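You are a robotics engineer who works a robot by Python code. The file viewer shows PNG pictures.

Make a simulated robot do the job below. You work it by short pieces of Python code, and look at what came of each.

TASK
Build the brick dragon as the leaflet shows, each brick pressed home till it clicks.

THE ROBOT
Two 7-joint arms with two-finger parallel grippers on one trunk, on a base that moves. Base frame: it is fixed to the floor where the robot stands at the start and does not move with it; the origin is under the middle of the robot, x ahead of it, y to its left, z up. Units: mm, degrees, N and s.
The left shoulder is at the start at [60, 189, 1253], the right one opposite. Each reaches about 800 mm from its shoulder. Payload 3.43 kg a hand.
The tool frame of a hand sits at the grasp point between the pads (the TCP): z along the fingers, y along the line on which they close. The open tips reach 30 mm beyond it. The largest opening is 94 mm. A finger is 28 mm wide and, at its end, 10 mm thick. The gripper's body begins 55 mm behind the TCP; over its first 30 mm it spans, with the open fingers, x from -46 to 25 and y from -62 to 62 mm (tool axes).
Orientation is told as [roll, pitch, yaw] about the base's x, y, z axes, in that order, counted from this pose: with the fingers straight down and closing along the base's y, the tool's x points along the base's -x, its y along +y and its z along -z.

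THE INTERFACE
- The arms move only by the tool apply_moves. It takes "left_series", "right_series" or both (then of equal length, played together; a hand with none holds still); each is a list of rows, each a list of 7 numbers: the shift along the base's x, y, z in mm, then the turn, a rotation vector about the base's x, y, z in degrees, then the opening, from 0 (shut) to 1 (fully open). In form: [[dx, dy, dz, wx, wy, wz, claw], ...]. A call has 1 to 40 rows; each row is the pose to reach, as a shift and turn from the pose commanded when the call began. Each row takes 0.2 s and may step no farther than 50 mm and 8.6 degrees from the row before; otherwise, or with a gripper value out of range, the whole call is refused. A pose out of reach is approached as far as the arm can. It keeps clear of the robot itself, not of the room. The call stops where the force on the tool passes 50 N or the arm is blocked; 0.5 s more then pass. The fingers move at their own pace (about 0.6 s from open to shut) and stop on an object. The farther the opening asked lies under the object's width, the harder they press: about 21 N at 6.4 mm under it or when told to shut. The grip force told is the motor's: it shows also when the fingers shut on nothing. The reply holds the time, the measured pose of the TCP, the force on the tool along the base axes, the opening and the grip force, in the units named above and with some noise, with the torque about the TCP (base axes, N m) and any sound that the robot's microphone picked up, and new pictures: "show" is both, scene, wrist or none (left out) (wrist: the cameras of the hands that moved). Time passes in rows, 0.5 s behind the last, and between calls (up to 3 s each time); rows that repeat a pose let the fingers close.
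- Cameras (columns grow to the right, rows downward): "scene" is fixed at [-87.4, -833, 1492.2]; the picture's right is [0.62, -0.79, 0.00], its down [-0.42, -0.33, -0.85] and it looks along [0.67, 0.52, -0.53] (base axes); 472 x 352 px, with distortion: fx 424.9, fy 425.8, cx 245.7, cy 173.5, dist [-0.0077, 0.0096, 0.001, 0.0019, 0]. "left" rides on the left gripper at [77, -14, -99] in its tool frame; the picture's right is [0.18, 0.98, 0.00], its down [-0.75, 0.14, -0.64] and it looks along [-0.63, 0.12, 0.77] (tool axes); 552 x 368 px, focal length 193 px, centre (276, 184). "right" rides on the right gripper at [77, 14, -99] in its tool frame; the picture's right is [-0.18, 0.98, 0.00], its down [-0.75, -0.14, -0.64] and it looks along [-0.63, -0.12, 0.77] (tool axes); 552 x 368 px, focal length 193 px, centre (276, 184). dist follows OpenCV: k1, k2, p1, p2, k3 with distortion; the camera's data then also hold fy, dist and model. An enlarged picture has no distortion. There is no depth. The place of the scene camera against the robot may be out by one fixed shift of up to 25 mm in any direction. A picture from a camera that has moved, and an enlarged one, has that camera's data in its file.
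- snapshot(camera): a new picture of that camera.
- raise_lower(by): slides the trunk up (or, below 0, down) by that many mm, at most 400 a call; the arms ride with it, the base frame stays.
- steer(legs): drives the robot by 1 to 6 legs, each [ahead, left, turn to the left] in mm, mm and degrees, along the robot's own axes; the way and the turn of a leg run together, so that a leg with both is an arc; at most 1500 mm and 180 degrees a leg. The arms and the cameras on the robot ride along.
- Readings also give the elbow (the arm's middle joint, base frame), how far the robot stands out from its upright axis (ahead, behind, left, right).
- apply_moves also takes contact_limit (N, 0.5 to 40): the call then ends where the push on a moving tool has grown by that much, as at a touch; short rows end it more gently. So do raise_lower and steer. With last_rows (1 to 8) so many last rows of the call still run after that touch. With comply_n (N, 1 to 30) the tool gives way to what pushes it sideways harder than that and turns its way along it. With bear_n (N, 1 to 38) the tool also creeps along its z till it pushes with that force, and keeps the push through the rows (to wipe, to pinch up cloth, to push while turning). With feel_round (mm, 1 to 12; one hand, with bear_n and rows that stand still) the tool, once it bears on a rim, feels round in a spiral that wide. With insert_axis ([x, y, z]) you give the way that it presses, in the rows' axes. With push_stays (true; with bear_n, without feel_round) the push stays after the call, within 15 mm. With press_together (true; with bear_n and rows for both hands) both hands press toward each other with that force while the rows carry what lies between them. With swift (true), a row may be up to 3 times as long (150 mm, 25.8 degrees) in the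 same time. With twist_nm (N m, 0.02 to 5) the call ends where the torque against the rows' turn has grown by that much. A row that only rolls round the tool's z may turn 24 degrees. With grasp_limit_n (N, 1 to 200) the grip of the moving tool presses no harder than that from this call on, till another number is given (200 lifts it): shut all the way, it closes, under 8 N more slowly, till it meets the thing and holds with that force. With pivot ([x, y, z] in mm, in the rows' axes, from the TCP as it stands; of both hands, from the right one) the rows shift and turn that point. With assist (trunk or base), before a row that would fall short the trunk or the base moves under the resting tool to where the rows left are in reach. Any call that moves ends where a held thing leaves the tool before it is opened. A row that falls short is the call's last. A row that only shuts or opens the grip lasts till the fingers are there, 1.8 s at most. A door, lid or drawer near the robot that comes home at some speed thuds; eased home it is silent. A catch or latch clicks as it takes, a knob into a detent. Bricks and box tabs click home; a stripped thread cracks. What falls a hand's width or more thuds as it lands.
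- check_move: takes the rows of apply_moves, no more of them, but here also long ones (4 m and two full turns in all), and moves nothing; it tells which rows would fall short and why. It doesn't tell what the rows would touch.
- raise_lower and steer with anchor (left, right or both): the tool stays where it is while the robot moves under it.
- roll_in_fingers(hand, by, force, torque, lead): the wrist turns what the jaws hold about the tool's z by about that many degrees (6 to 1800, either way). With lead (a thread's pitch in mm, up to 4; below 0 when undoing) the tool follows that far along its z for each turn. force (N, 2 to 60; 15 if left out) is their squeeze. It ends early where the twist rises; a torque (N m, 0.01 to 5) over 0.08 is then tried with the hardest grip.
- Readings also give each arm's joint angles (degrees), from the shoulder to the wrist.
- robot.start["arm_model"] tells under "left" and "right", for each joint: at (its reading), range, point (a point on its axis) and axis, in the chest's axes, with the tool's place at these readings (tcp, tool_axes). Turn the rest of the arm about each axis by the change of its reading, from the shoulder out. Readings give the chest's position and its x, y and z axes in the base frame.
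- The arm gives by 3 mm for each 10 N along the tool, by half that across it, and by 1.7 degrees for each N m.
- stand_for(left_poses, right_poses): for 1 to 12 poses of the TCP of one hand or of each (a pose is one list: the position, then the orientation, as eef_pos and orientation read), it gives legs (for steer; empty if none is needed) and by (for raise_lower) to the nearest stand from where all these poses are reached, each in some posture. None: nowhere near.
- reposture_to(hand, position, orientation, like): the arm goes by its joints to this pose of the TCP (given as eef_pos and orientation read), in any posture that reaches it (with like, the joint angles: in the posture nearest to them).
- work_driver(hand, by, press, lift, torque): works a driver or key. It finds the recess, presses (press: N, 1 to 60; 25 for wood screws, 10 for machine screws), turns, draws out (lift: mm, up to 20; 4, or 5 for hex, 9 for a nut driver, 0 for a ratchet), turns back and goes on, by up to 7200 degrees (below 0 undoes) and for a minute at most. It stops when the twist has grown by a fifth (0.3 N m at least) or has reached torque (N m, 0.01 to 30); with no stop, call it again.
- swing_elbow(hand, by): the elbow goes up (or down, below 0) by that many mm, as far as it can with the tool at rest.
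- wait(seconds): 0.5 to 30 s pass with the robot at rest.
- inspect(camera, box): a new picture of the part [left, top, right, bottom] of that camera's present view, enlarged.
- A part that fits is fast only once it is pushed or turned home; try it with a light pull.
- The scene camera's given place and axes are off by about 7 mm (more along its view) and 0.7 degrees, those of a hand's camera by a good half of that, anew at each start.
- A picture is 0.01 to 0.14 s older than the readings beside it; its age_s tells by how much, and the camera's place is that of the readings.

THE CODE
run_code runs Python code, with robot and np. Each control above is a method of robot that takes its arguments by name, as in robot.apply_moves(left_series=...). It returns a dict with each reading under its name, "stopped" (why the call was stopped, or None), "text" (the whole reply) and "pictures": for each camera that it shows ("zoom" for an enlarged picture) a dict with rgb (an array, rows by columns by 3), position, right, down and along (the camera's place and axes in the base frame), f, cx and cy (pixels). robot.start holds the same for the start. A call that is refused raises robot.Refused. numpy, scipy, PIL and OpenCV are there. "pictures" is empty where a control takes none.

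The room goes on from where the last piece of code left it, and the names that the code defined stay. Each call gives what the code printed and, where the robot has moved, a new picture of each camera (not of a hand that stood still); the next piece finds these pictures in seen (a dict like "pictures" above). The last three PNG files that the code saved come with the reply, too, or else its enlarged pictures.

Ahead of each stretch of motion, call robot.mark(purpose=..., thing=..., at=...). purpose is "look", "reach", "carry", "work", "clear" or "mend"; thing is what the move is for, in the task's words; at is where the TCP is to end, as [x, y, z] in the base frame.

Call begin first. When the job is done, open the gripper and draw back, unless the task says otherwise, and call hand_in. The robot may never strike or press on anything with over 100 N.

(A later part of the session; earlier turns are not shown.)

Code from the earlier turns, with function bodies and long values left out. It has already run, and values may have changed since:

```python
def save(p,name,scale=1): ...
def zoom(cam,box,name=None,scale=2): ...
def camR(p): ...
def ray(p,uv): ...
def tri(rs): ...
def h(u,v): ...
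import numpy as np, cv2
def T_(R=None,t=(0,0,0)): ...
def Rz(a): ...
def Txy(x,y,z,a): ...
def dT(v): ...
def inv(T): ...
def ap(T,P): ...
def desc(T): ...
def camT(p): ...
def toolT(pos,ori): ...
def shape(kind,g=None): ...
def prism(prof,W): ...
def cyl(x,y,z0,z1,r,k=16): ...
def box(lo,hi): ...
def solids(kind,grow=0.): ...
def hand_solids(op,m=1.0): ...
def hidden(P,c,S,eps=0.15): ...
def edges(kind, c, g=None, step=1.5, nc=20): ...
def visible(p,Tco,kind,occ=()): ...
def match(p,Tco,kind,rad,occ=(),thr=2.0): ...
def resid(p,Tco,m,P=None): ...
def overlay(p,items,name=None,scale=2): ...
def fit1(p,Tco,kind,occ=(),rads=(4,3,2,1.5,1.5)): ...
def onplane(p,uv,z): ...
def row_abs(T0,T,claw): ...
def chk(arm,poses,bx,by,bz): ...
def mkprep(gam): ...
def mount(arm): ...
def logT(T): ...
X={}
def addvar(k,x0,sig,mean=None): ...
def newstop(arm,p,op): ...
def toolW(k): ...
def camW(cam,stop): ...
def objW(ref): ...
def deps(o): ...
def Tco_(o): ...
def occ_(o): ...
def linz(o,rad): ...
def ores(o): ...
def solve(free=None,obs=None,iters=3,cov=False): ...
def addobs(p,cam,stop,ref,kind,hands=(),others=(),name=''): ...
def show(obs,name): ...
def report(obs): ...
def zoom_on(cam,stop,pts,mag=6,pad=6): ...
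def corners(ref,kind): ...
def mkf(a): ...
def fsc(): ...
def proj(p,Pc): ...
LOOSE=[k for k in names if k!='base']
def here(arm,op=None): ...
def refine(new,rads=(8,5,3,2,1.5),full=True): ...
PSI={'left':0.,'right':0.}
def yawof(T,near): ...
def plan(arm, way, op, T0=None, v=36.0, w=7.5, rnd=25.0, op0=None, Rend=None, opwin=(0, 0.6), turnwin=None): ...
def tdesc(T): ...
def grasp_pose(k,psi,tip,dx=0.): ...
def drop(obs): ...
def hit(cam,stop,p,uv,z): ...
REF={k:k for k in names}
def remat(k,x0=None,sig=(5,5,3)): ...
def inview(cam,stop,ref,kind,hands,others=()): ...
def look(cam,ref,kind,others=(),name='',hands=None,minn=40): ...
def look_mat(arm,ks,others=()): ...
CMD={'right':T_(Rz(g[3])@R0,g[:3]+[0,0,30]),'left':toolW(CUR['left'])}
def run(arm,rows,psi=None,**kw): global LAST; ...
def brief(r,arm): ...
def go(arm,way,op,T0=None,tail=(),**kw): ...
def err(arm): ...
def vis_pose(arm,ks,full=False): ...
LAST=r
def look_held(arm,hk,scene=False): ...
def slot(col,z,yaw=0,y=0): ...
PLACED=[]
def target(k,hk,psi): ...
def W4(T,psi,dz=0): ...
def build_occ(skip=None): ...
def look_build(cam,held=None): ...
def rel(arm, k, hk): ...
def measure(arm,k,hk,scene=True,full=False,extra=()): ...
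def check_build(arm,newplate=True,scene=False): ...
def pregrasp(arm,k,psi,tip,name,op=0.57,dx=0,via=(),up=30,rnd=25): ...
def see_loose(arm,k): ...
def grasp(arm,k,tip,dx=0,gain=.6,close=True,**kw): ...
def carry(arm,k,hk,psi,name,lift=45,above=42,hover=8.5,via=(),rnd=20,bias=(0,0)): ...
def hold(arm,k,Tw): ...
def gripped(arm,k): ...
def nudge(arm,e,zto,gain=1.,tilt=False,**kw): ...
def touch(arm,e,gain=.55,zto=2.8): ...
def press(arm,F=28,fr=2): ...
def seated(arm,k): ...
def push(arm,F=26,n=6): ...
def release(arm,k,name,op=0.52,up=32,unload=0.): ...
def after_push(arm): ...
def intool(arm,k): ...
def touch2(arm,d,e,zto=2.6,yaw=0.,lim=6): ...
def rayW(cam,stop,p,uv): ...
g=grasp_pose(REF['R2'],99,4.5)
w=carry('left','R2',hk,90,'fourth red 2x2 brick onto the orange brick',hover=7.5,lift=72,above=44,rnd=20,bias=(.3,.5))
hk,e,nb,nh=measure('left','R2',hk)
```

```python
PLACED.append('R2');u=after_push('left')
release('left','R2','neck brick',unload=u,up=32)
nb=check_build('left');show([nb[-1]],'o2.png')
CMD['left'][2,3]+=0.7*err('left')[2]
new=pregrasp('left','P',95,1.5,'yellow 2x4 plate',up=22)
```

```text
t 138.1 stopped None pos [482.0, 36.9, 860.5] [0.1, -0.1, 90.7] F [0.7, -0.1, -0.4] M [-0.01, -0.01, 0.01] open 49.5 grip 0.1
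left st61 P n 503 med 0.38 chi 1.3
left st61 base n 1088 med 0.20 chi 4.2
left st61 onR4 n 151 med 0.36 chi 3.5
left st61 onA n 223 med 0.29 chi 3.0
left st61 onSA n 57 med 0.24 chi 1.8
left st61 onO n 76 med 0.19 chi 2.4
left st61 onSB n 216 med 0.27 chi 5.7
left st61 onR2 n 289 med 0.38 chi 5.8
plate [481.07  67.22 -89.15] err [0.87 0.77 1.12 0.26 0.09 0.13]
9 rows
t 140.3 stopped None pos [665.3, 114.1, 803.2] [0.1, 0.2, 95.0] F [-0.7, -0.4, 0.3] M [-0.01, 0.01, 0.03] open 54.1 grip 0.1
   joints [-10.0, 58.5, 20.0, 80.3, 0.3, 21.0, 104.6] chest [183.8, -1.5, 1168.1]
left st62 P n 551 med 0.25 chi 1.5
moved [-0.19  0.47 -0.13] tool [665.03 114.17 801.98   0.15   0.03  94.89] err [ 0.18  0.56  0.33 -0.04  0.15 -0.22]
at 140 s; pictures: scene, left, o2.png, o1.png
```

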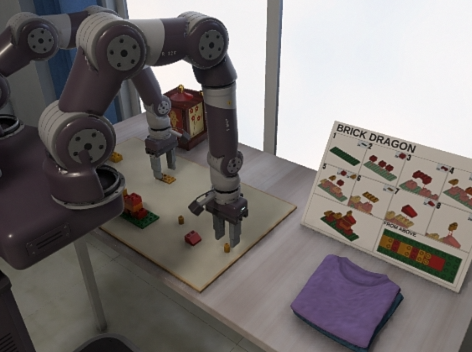

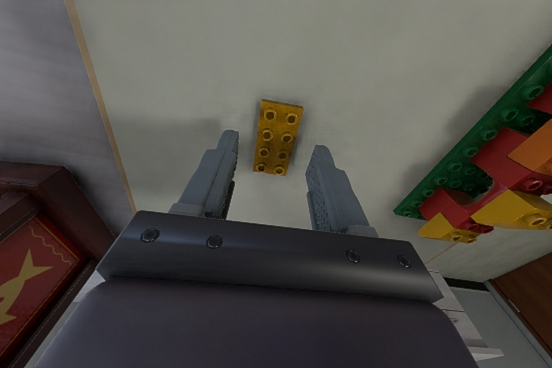

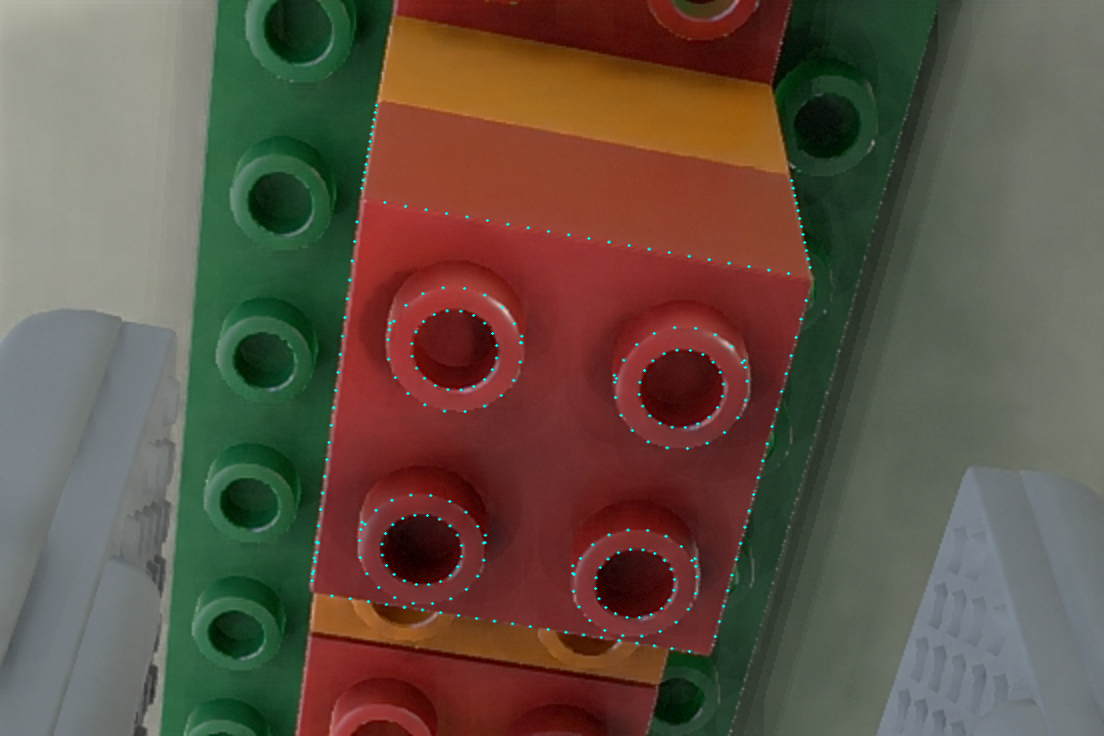

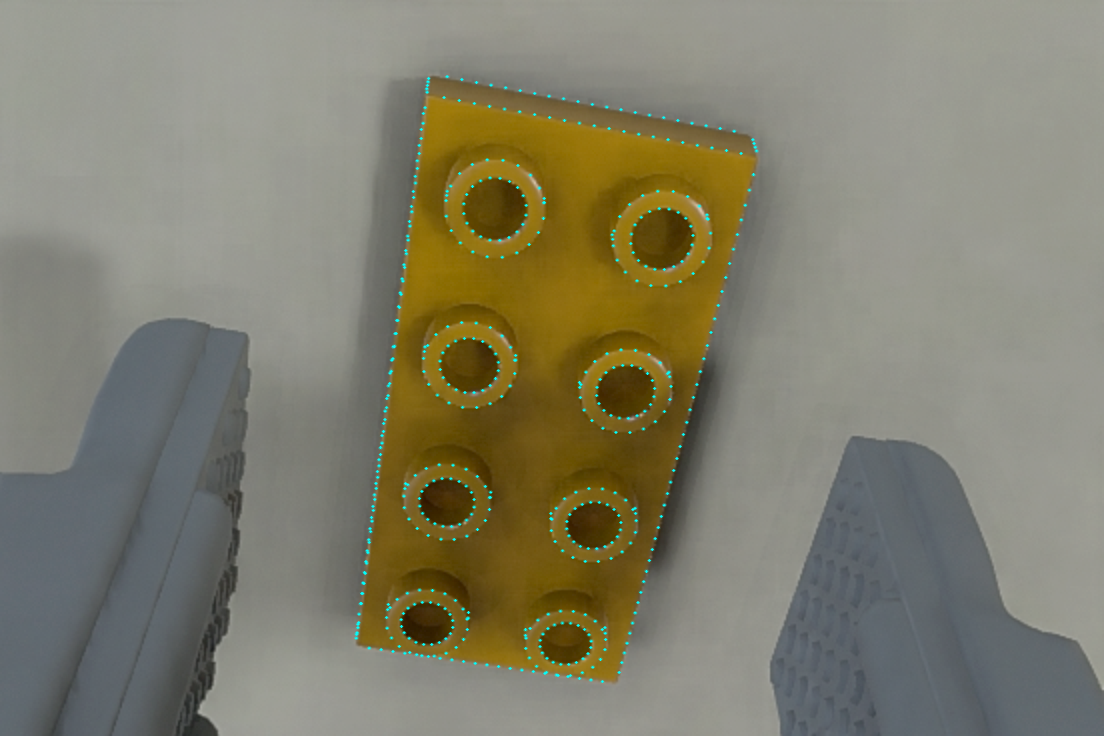

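```python
grasp('left','P',1.3,gain=.5,close=False,contact_limit=5,zg=.5)
new=see_loose('left','P');T=intool('left','P')
```

```text
t 141.6 stopped None pos [664.0, 112.3, 778.8] [0.0, 0.2, 95.0] F [0.2, 0.1, 0.0] M [-0.03, -0.01, 0.0] open 54.1 grip 0.0
left st63 P n 504 med 0.24 chi 0.7
moved [ 0.12 -0.62  0.09] tool [664.58 111.49 778.76  -0.01   0.09  94.96] err [ 0.   -2.31 -0.53 -0.09 -0.01 -0.02]
brick in tool [   1.99   -0.38  -30.6    -0.      0.09 -179.89]
at 142 s; pictures: scene, left, o1.png
```

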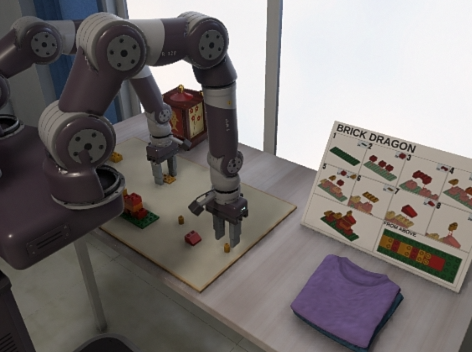

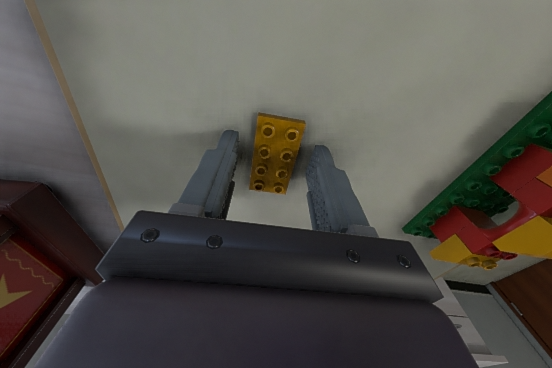

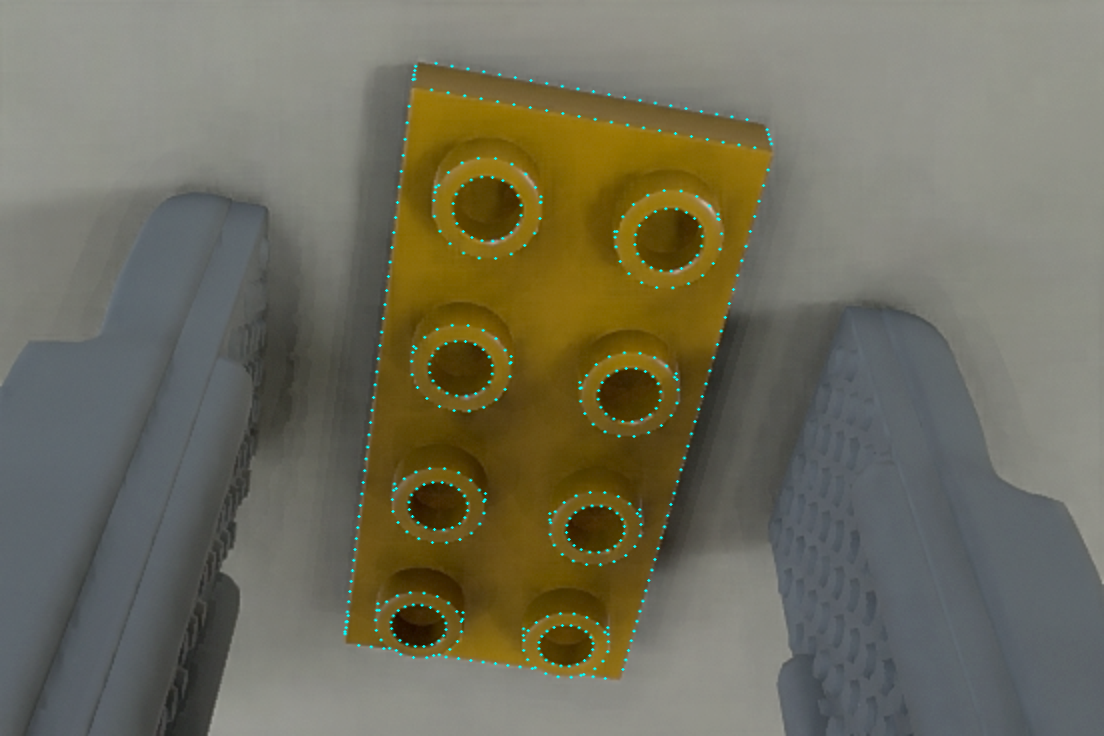

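```python
r=run('left',[[0,.8,.7,0,0,0,.5],[0,.8,.7,0,0,0,0]])
hk=gripped('left','P')
```

```text
t 142.7 stopped None pos [665.4, 113.4, 781.0] [0.2, 0.1, 95.0] F [1.2, 0.1, -0.6] M [0.0, 0.02, -0.01] open 30.8 grip 20.9
left st64 base n 549 med 0.27 chi 2.7
left st64 onA n 131 med 0.40 chi 4.8
left st64 onSA n 95 med 0.46 chi 3.3
left st64 hP_151 n 452 med 0.30 chi 3.4
in hand [   1.37   -0.17  -31.69    0.1    -0.15 -179.84] world [665.98 114.82 748.71  -0.01   0.09 -84.69] err [ 1.43 -1.29  0.4   0.23  0.13  0.16]
at 143 s; pictures: scene, left, o2.png
```

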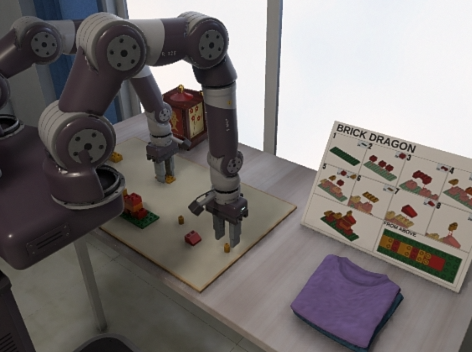

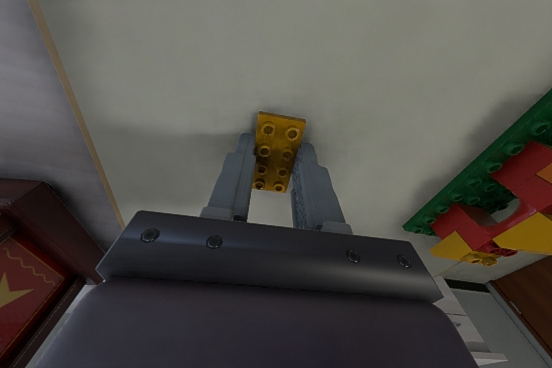

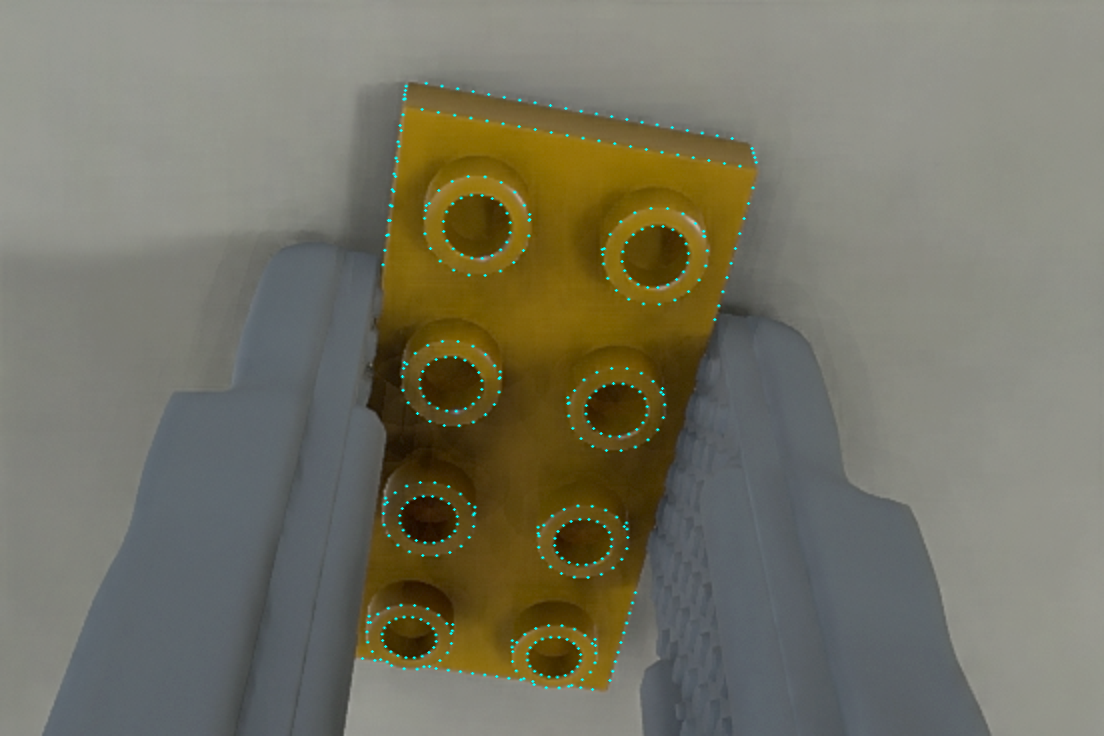

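```python
LOOSE.remove('P')
w=carry('left','P',hk,90,'yellow 2x4 plate onto the neck',hover=7.5,lift=72,above=34,rnd=20,bias=(0,.6))
hk,e,nb,nh=measure('left','P',hk,extra=['H1'])
```

```text
t 145.5 stopped None pos [480.3, 33.6, 852.0] [-0.1, 0.0, 90.7] F [0.9, -0.2, -0.1] M [0.01, -0.01, 0.04] open 30.8 grip 21.0
   joints [-33.1, 31.7, 36.0, 111.3, 3.8, 0.8, 120.1]
left st65 base n 670 med 0.18 chi 3.4
left st65 onR4 n 149 med 0.35 chi 3.0
left st65 onA n 73 med 0.36 chi 2.9
left st65 onSB n 163 med 0.36 chi 3.7
left st65 hP_153 n 444 med 0.28 chi 2.6
tool [480.86  33.1  851.52  -0.05  -0.01  90.87] err [-0.59 -1.27  0.18  0.01 -0.05  0.19] slip [ 0.08  0.03  0.12  0.03  0.03 -0.06] plate [481.07  67.22 -89.16]
brick minus seat [-0.48 -0.82  7.81 -0.11 -0.18  0.13]
at 145 s; pictures: scene, left, o1.png, o2.png
```

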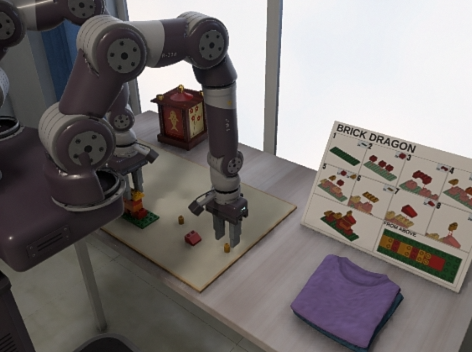

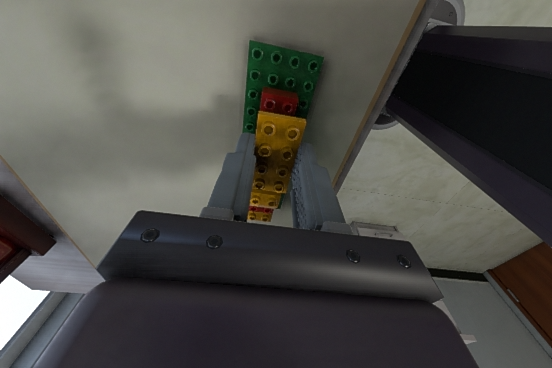

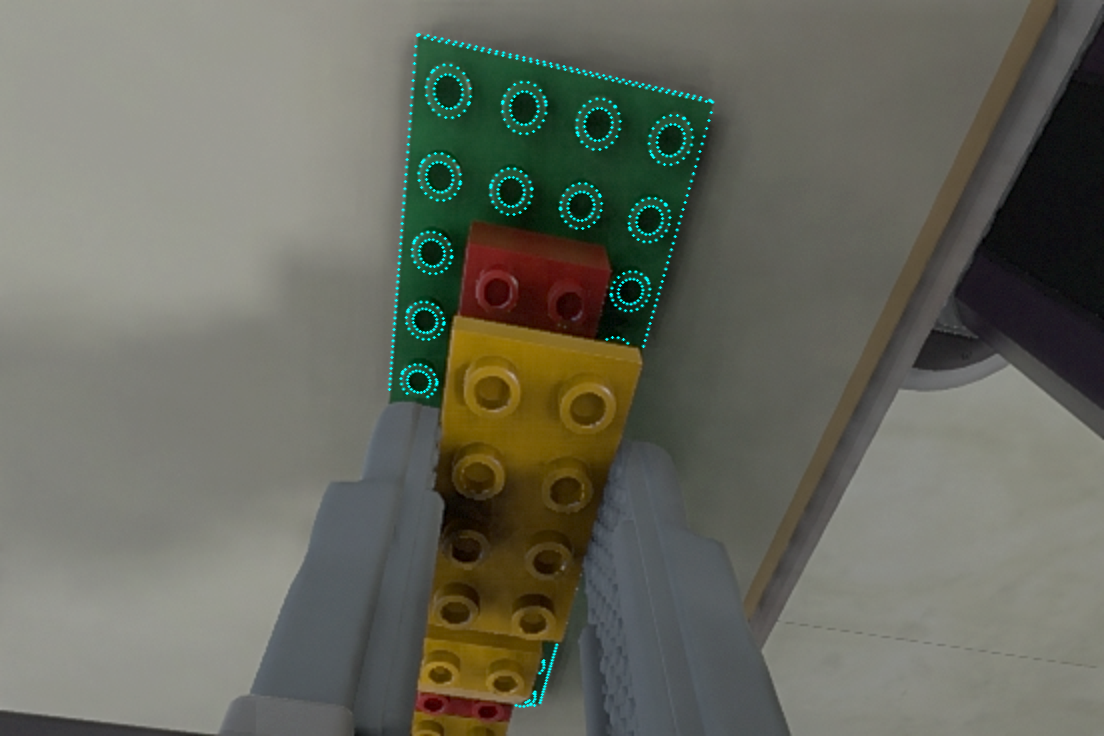

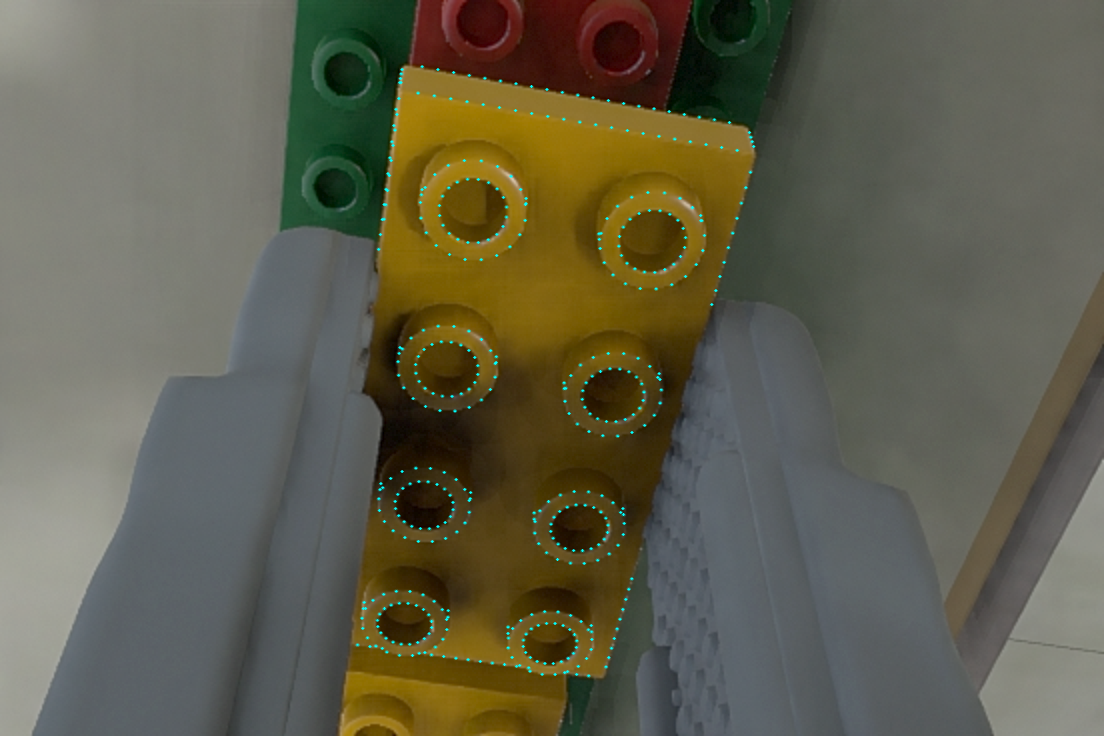

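```python
robot.mark(purpose='work',thing='press the yellow plate home',at=[float(x) for x in w[:3]])
touch2('left',(.15,.3),e,yaw=-.1)
hk,e,nb,nh=measure('left','P',hk)
if e[2]<3.65:
    r=push('left');nb,nh=seated('left','P')
```

```text
t 146.8 stopped None pos [481.1, 33.5, 847.7] [-0.1, 0.0, 90.5] F [-1.1, -0.3, 2.3] M [0.0, 0.06, 0.06] open 30.8 grip 21.2
left st66 base n 697 med 0.16 chi 2.7
left st66 onR4 n 148 med 0.29 chi 2.6
left st66 onA n 32 med 0.51 chi 2.3
left st66 onSB n 171 med 0.32 chi 2.7
left st66 hP_155 n 442 med 0.27 chi 2.1
tool [481.42  33.9  846.79   0.09  -0.04  90.55] err [-0.18 -0.77  0.66  0.04  0.09 -0.03] slip [ 0.03  0.02  0.05  0.03  0.02 -0.02] plate [481.07  67.22 -89.16]
brick minus seat [ 0.03 -0.04  3.13 -0.07 -0.07 -0.2 ]
t 148.1 stopped None pos [481.5, 33.3, 844.1] [-0.2, 0.1, 90.6] F [-0.6, 2.8, 28.3] M [0.03, 0.05, 0.01] open 31.3 grip 21.5
   >> left_mean force: [-0.51, 0.84, 19.25]
   >> right_mean force: [-0.12, 0.19, -0.03]
   >> heard: click
left st67 base n 681 med 0.15 chi 2.8
left st67 onR4 n 162 med 0.26 chi 2.6
left st67 onSB n 150 med 0.38 chi 2.9
left st67 base n 681 med 0.16 chi 2.8
left st67 onR4 n 164 med 0.26 chi 2.5
left st67 onSB n 150 med 0.38 chi 2.9
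left st67 P n 444 med 0.26 chi 0.2
plate [481.03  67.46 -89.31] slid [-0.04  0.24 -0.16] brick vs slot [-0.12  0.07 -0.15  0.23  0.24 -0.25] tool [481.23  34.19 843.59  -0.05   0.07  90.43]
at 148 s; pictures: scene, left, o1.png, o2.png
```

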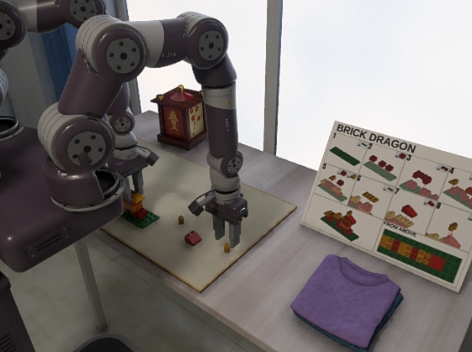

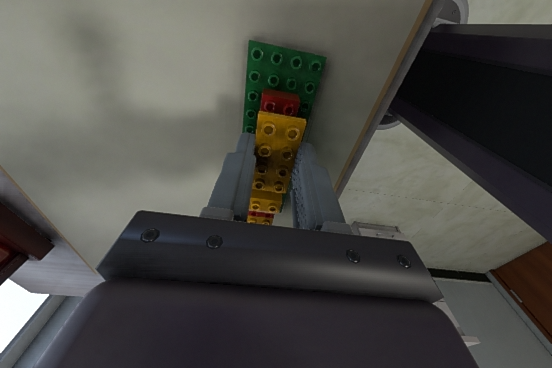

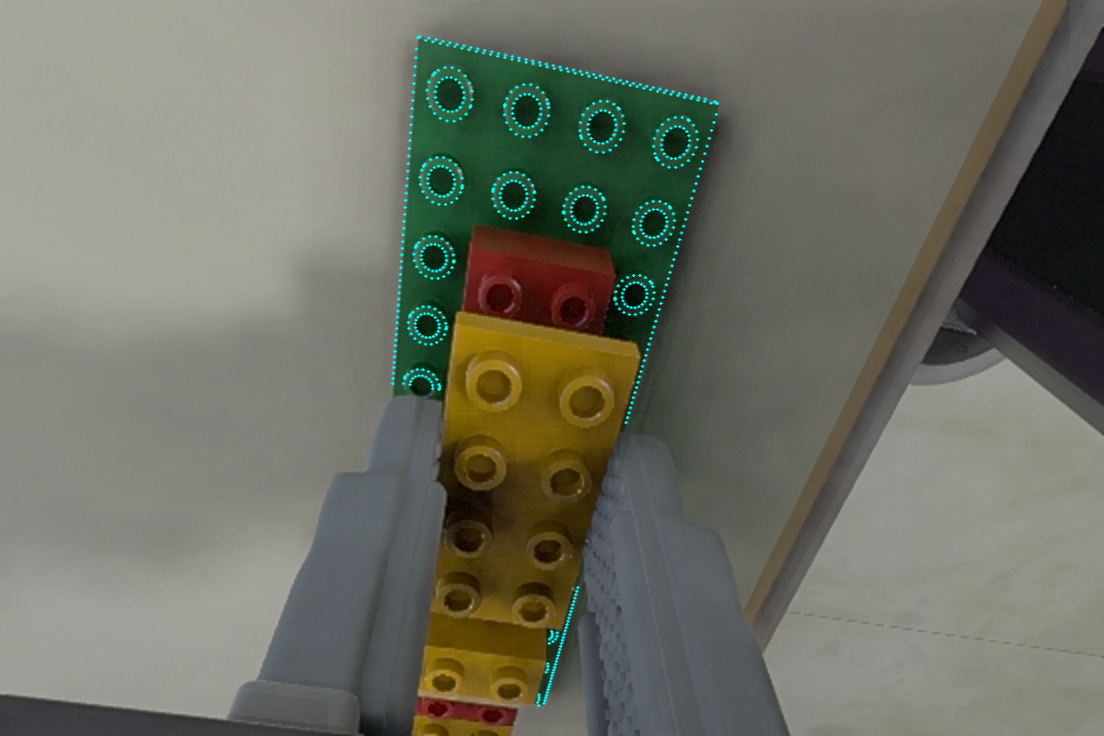

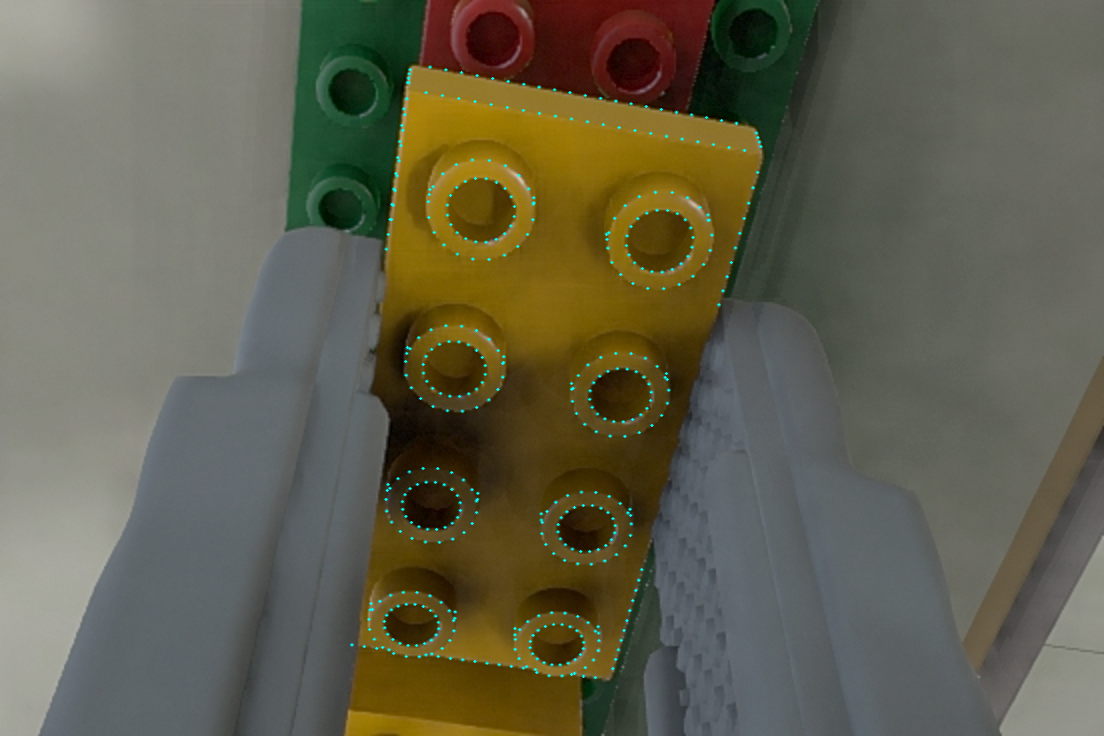

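```python
PLACED.append('P');u=after_push('left')
release('left','P','yellow 2x4 plate',unload=u,up=26)
nb=check_build('left');show([nb[-1]],'o2.png')
CMD['left'][2,3]+=0.7*err('left')[2]
new=pregrasp('left','SH',-26,4.2,'long red slope (head)',up=33,dx=-2)
```

```text
t 149.8 stopped None pos [481.7, 35.2, 871.8] [-0.2, 0.1, 90.5] F [0.1, -0.8, -0.9] M [-0.03, 0.03, 0.0] open 48.9 grip 0.1
left st68 base n 1159 med 0.18 chi 3.3
left st68 onR4 n 117 med 0.29 chi 2.4
left st68 onA n 116 med 0.24 chi 2.2
left st68 onSA n 169 med 0.22 chi 1.9
left st68 onSB n 215 med 0.30 chi 5.1
left st68 onP n 529 med 0.34 chi 5.0
plate [482.26  68.2  -89.19] err [ 1.91  0.5   1.32  0.04 -0.1   0.  ]
19 rows
t 154.7 stopped None pos [431.9, 299.9, 816.5] [0.0, 0.3, -26.2] F [-0.5, 1.1, -0.4] M [0.0, 0.0, 0.01] open 53.0 grip 0.1
   joints [30.3, 9.0, 78.7, 92.3, -77.6, 0.3, 21.2] chest [183.8, 0.2, 1164.5]
left st69 SH n 238 med 0.18 chi 1.3
moved [-0.43 -0.06 -0.  ] tool [431.48 300.2  816.44   0.13   0.24 -26.23] err [-0.16 -0.56  1.09  0.22  0.16  0.04]
at 155 s; pictures: scene, left, o2.png, o1.png
```

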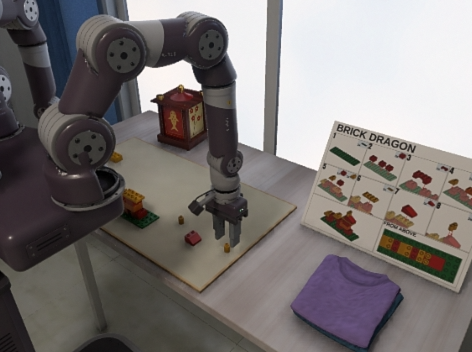

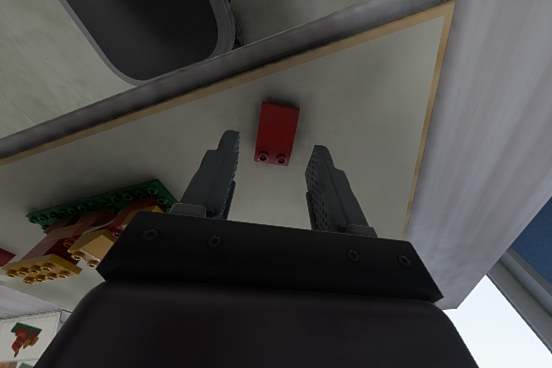

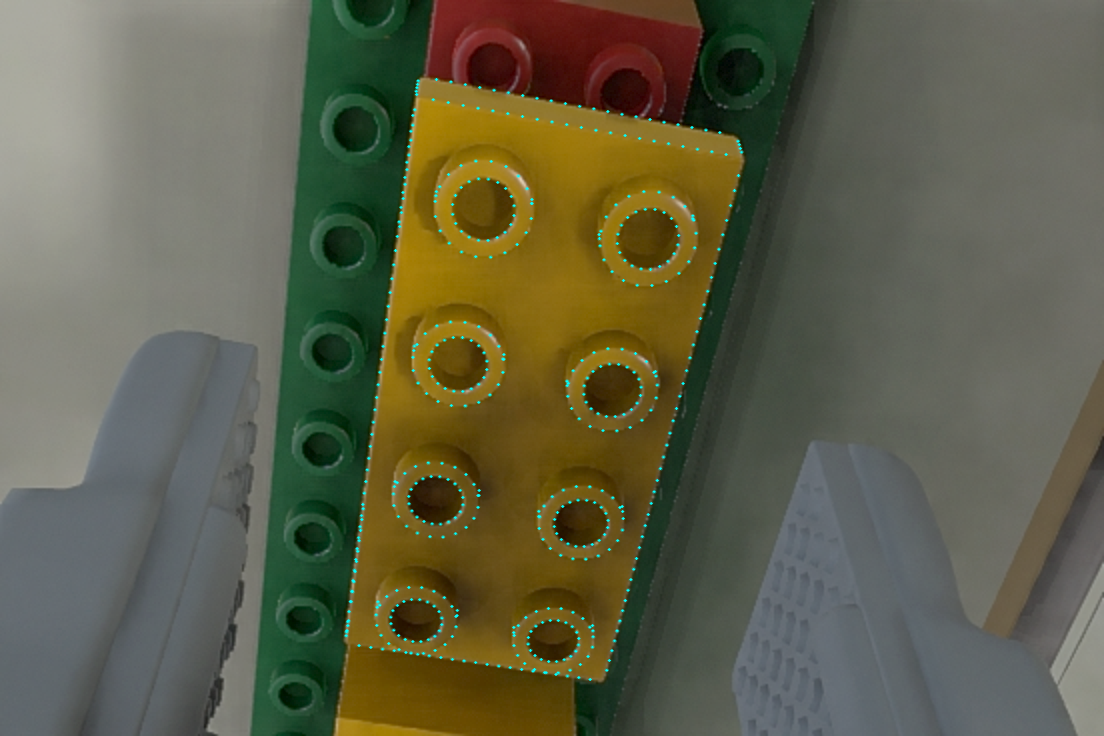

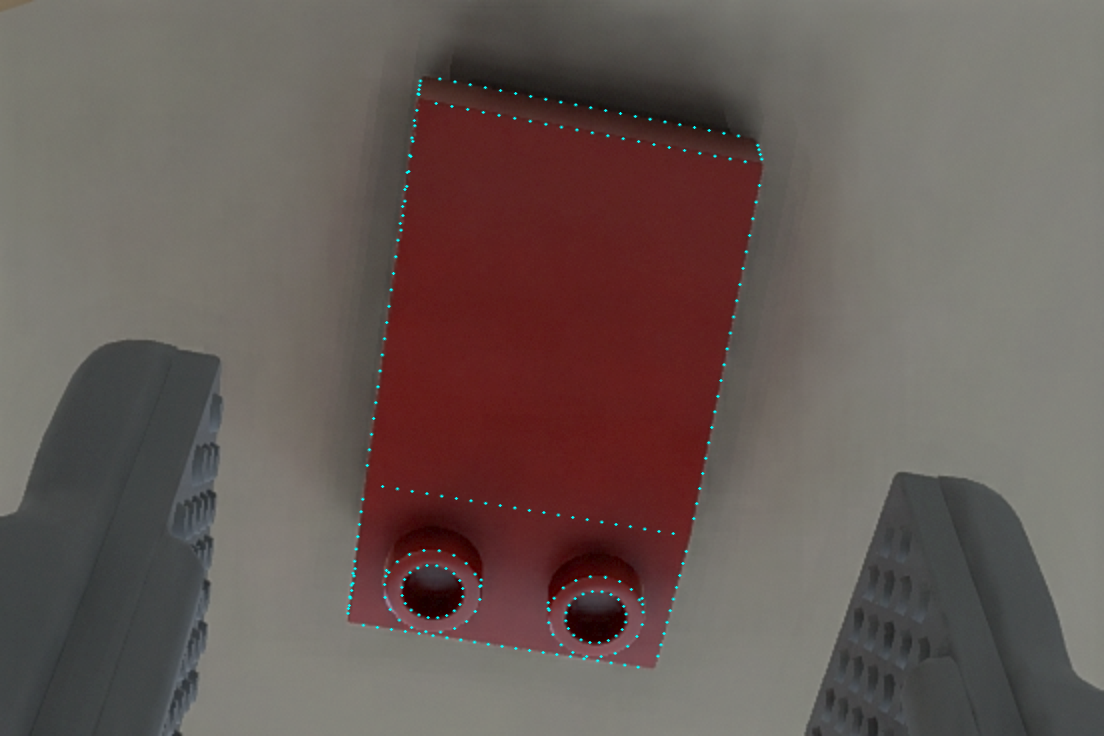

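```python
CMD['left'][2,3]+=0.5*err('left')[2]
print(robot.check_move(left_series=[[0,0,-33,0,0,0,.57]])['text'])
grasp('left','SH',4.2,dx=-2,gain=.5,close=False,contact_limit=6);print(LAST['left_joint angles'],LAST['chest position'])
new=see_loose('left','SH');T=intool('left','SH')
```

```text
every row is in reach
t 156.5 stopped None pos [431.7, 299.8, 783.2] [0.0, 0.3, -26.2] F [0.3, 0.1, -0.1] M [-0.01, -0.01, 0.01] open 53.0 grip 0.1
[30.2, 12.2, 87.2, 80.6, -77.2, 0.2, 20.8] [183.8, 0.3, 1164.5]
left st70 SH n 236 med 0.22 chi 1.5
moved [ 0.6  -0.57  0.14] tool [431.66 299.32 782.58  -0.03   0.3  -26.13] err [ 0.36 -1.66  0.23  0.11  0.29  0.15]
brick in tool [ -2.03   0.82 -34.44  -0.03   0.3  180.  ]
at 156 s; pictures: scene, left, o1.png
```

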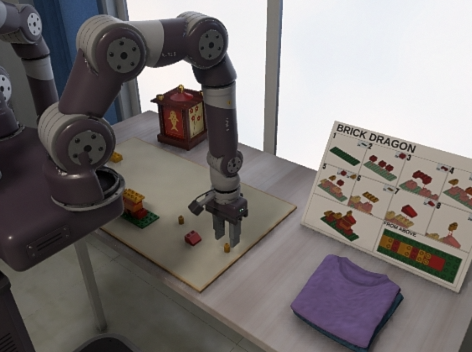

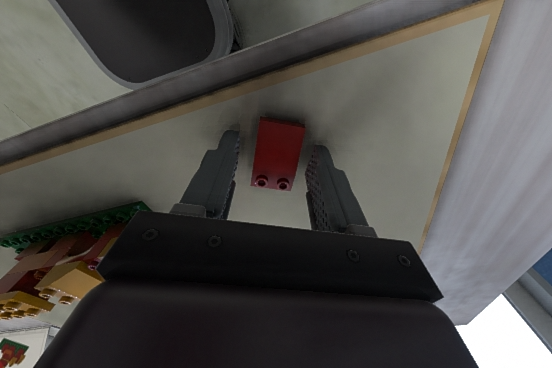

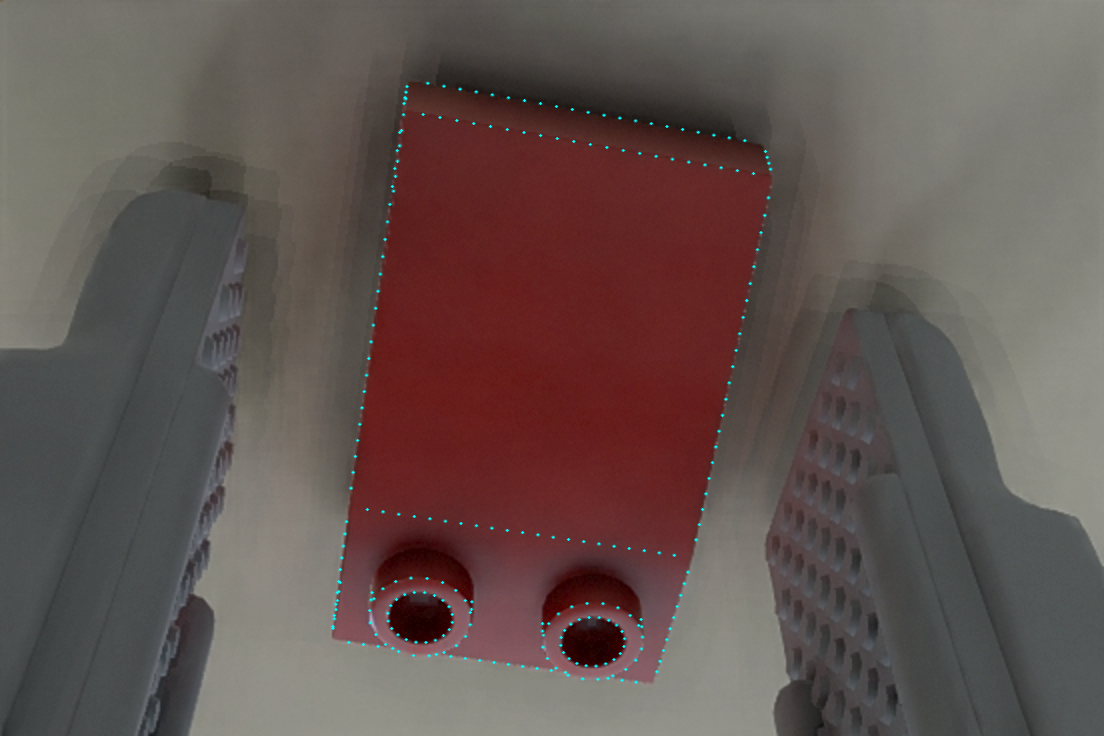

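```python
r=run('left',[[0,0,0,0,0,0,0]])
hk=gripped('left','SH')
assert 28<LAST['left_opening']<32.5
LOOSE.remove('SH')
X[REF['base']][:]=[481.3,67.5,-89.22]
w=carry('left','SH',hk,90,'long red slope onto the yellow plate',hover=8,lift=88,above=38,rnd=22,bias=(.2,.7))
hk,e,nb,nh=measure('left','SH',hk,extra=['H1'])
```

```text
t 157.4 stopped None pos [430.8, 300.7, 783.1] [-0.3, 0.0, -26.1] F [-0.6, -0.3, 0.8] M [0.02, 0.0, 0.03] open 30.9 grip 21.1
   >> left_mean force: [-0.09, -0.13, 0.18]
   >> right_mean force: [-0.09, -0.07, -0.26]
left st71 base n 95 med 0.36 chi 0.8
left st71 hSH_166 n 153 med 0.30 chi 3.6
in hand [  -1.24    0.03  -34.25   -0.51    0.08 -179.61] world [429.86 301.62 748.96  -0.2    0.02 154.32] err [-0.22  0.22  0.86 -0.26  0.19  0.2 ]
CHECK: left hand would fall short: row 7, 8, 9, 10, 11, 12, 13, 14, 15, 16, 17, 18, 19, 20, 21, 22, 23, 24 (row 7: the arm would meet the robot's body; short by 9.0 mm and 4.0 degrees; another posture of the arm reaches the last pose; with assist the robot looks for a place from which the rows are in reach)
Traceback (most recent call last):
  File "code75", line 7, in <module>
    w=carry('left','SH',hk,90,'long red slope onto the yellow plate',hover=8,lift=88,above=38,rnd=22,bias=(.2,.7))
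  File "code37", line 23, in carry
    if 'every row' not in ck: print('CHECK:',ck);raise RuntimeError('not in reach')
                                                 ^^^^^^^^^^^^^^^^^^^^^^^^^^^^^^^^^^
RuntimeError: not in reach
at 157 s; pictures: scene, left, o2.png
```

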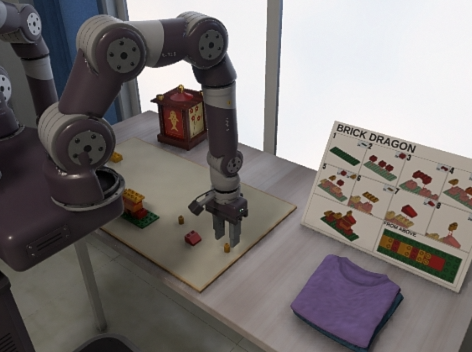

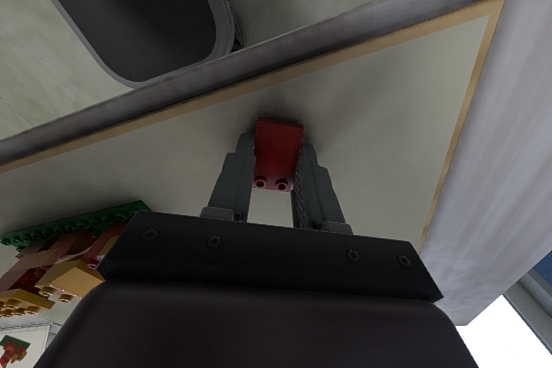

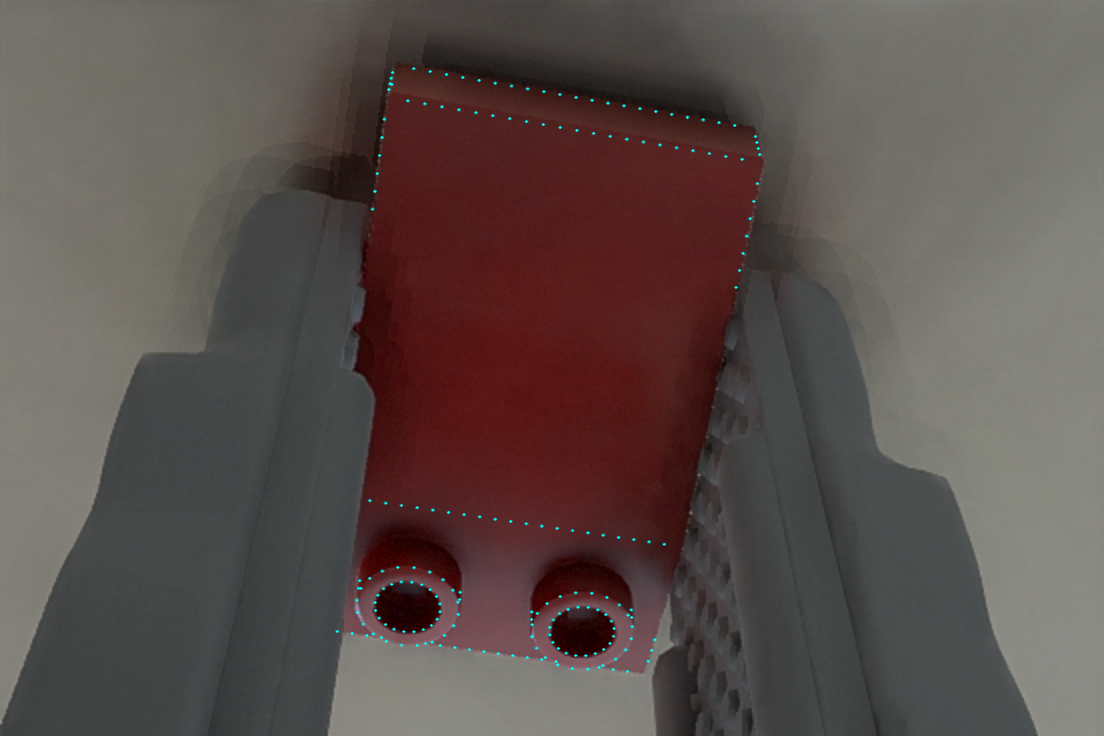

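```python
Tt=target('SH',hk,90);w=W4(Tt,90);c=W4(CMD['left'],PSI['left']);print(c,w)
for lift,via in [(45,[485,250,860,5]),(45,[500,240,868,15]),(40,[520,220,872,25]),(60,[480,270,865,0])]:
    rows,_=plan('left',[c+[0,0,lift,0],via,w+[0,0,38,0],w+[0,0,9,0]],0,T0=CMD['left'],rnd=22)
    print(lift,via,len(rows),robot.check_move(left_series=rows)['text'])
```

```text
[431.29621633 300.97896155 782.35291439 -26.27357569] [481.56008077  28.78834694 852.79755938  90.38574713]
45 [485, 250, 860, 5] 20 every row is in reach
45 [500, 240, 868, 15] 20 every row is in reach
40 [520, 220, 872, 25] 20 every row is in reach
60 [480, 270, 865, 0] 21 every row is in reach
at 157 s; pictures: scene
```

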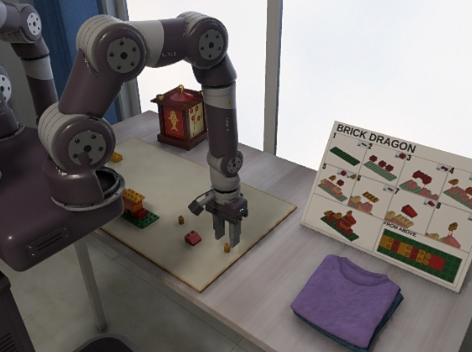

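```python
w=carry('left','SH',hk,90,'long red slope onto the yellow plate',hover=8,lift=45,above=38,rnd=22,bias=(.2,.7),via=[np.array([500,240,868,15.])])
hk,e,nb,nh=measure('left','SH',hk,extra=['H1'])
```

```text
t 162.1 stopped None pos [481.4, 27.5, 860.6] [0.1, 0.1, 90.2] F [-0.6, -0.2, 0.2] M [0.0, -0.03, -0.01] open 30.9 grip 20.9
   joints [-33.9, 32.8, 32.7, 112.9, 3.5, 1.5, 120.6]
left st72 base n 645 med 0.16 chi 2.8
left st72 onR4 n 144 med 0.29 chi 2.7
left st72 onA n 104 med 0.31 chi 3.1
left st72 onSB n 167 med 0.34 chi 3.8
left st72 hSH_168 n 165 med 0.24 chi 3.2
tool [482.45  28.15 860.27   0.11  -0.09  90.21] err [ 0.69 -1.34 -0.53  0.09  0.11 -0.17] slip [ 0.24  0.01  0.32 -0.1   0.01 -0.27] plate [482.26  68.2  -89.19]
brick minus seat [-0.45 -1.48  7.78  0.16  0.72 -0.47]
at 162 s; pictures: scene, left, o1.png, o2.png
```

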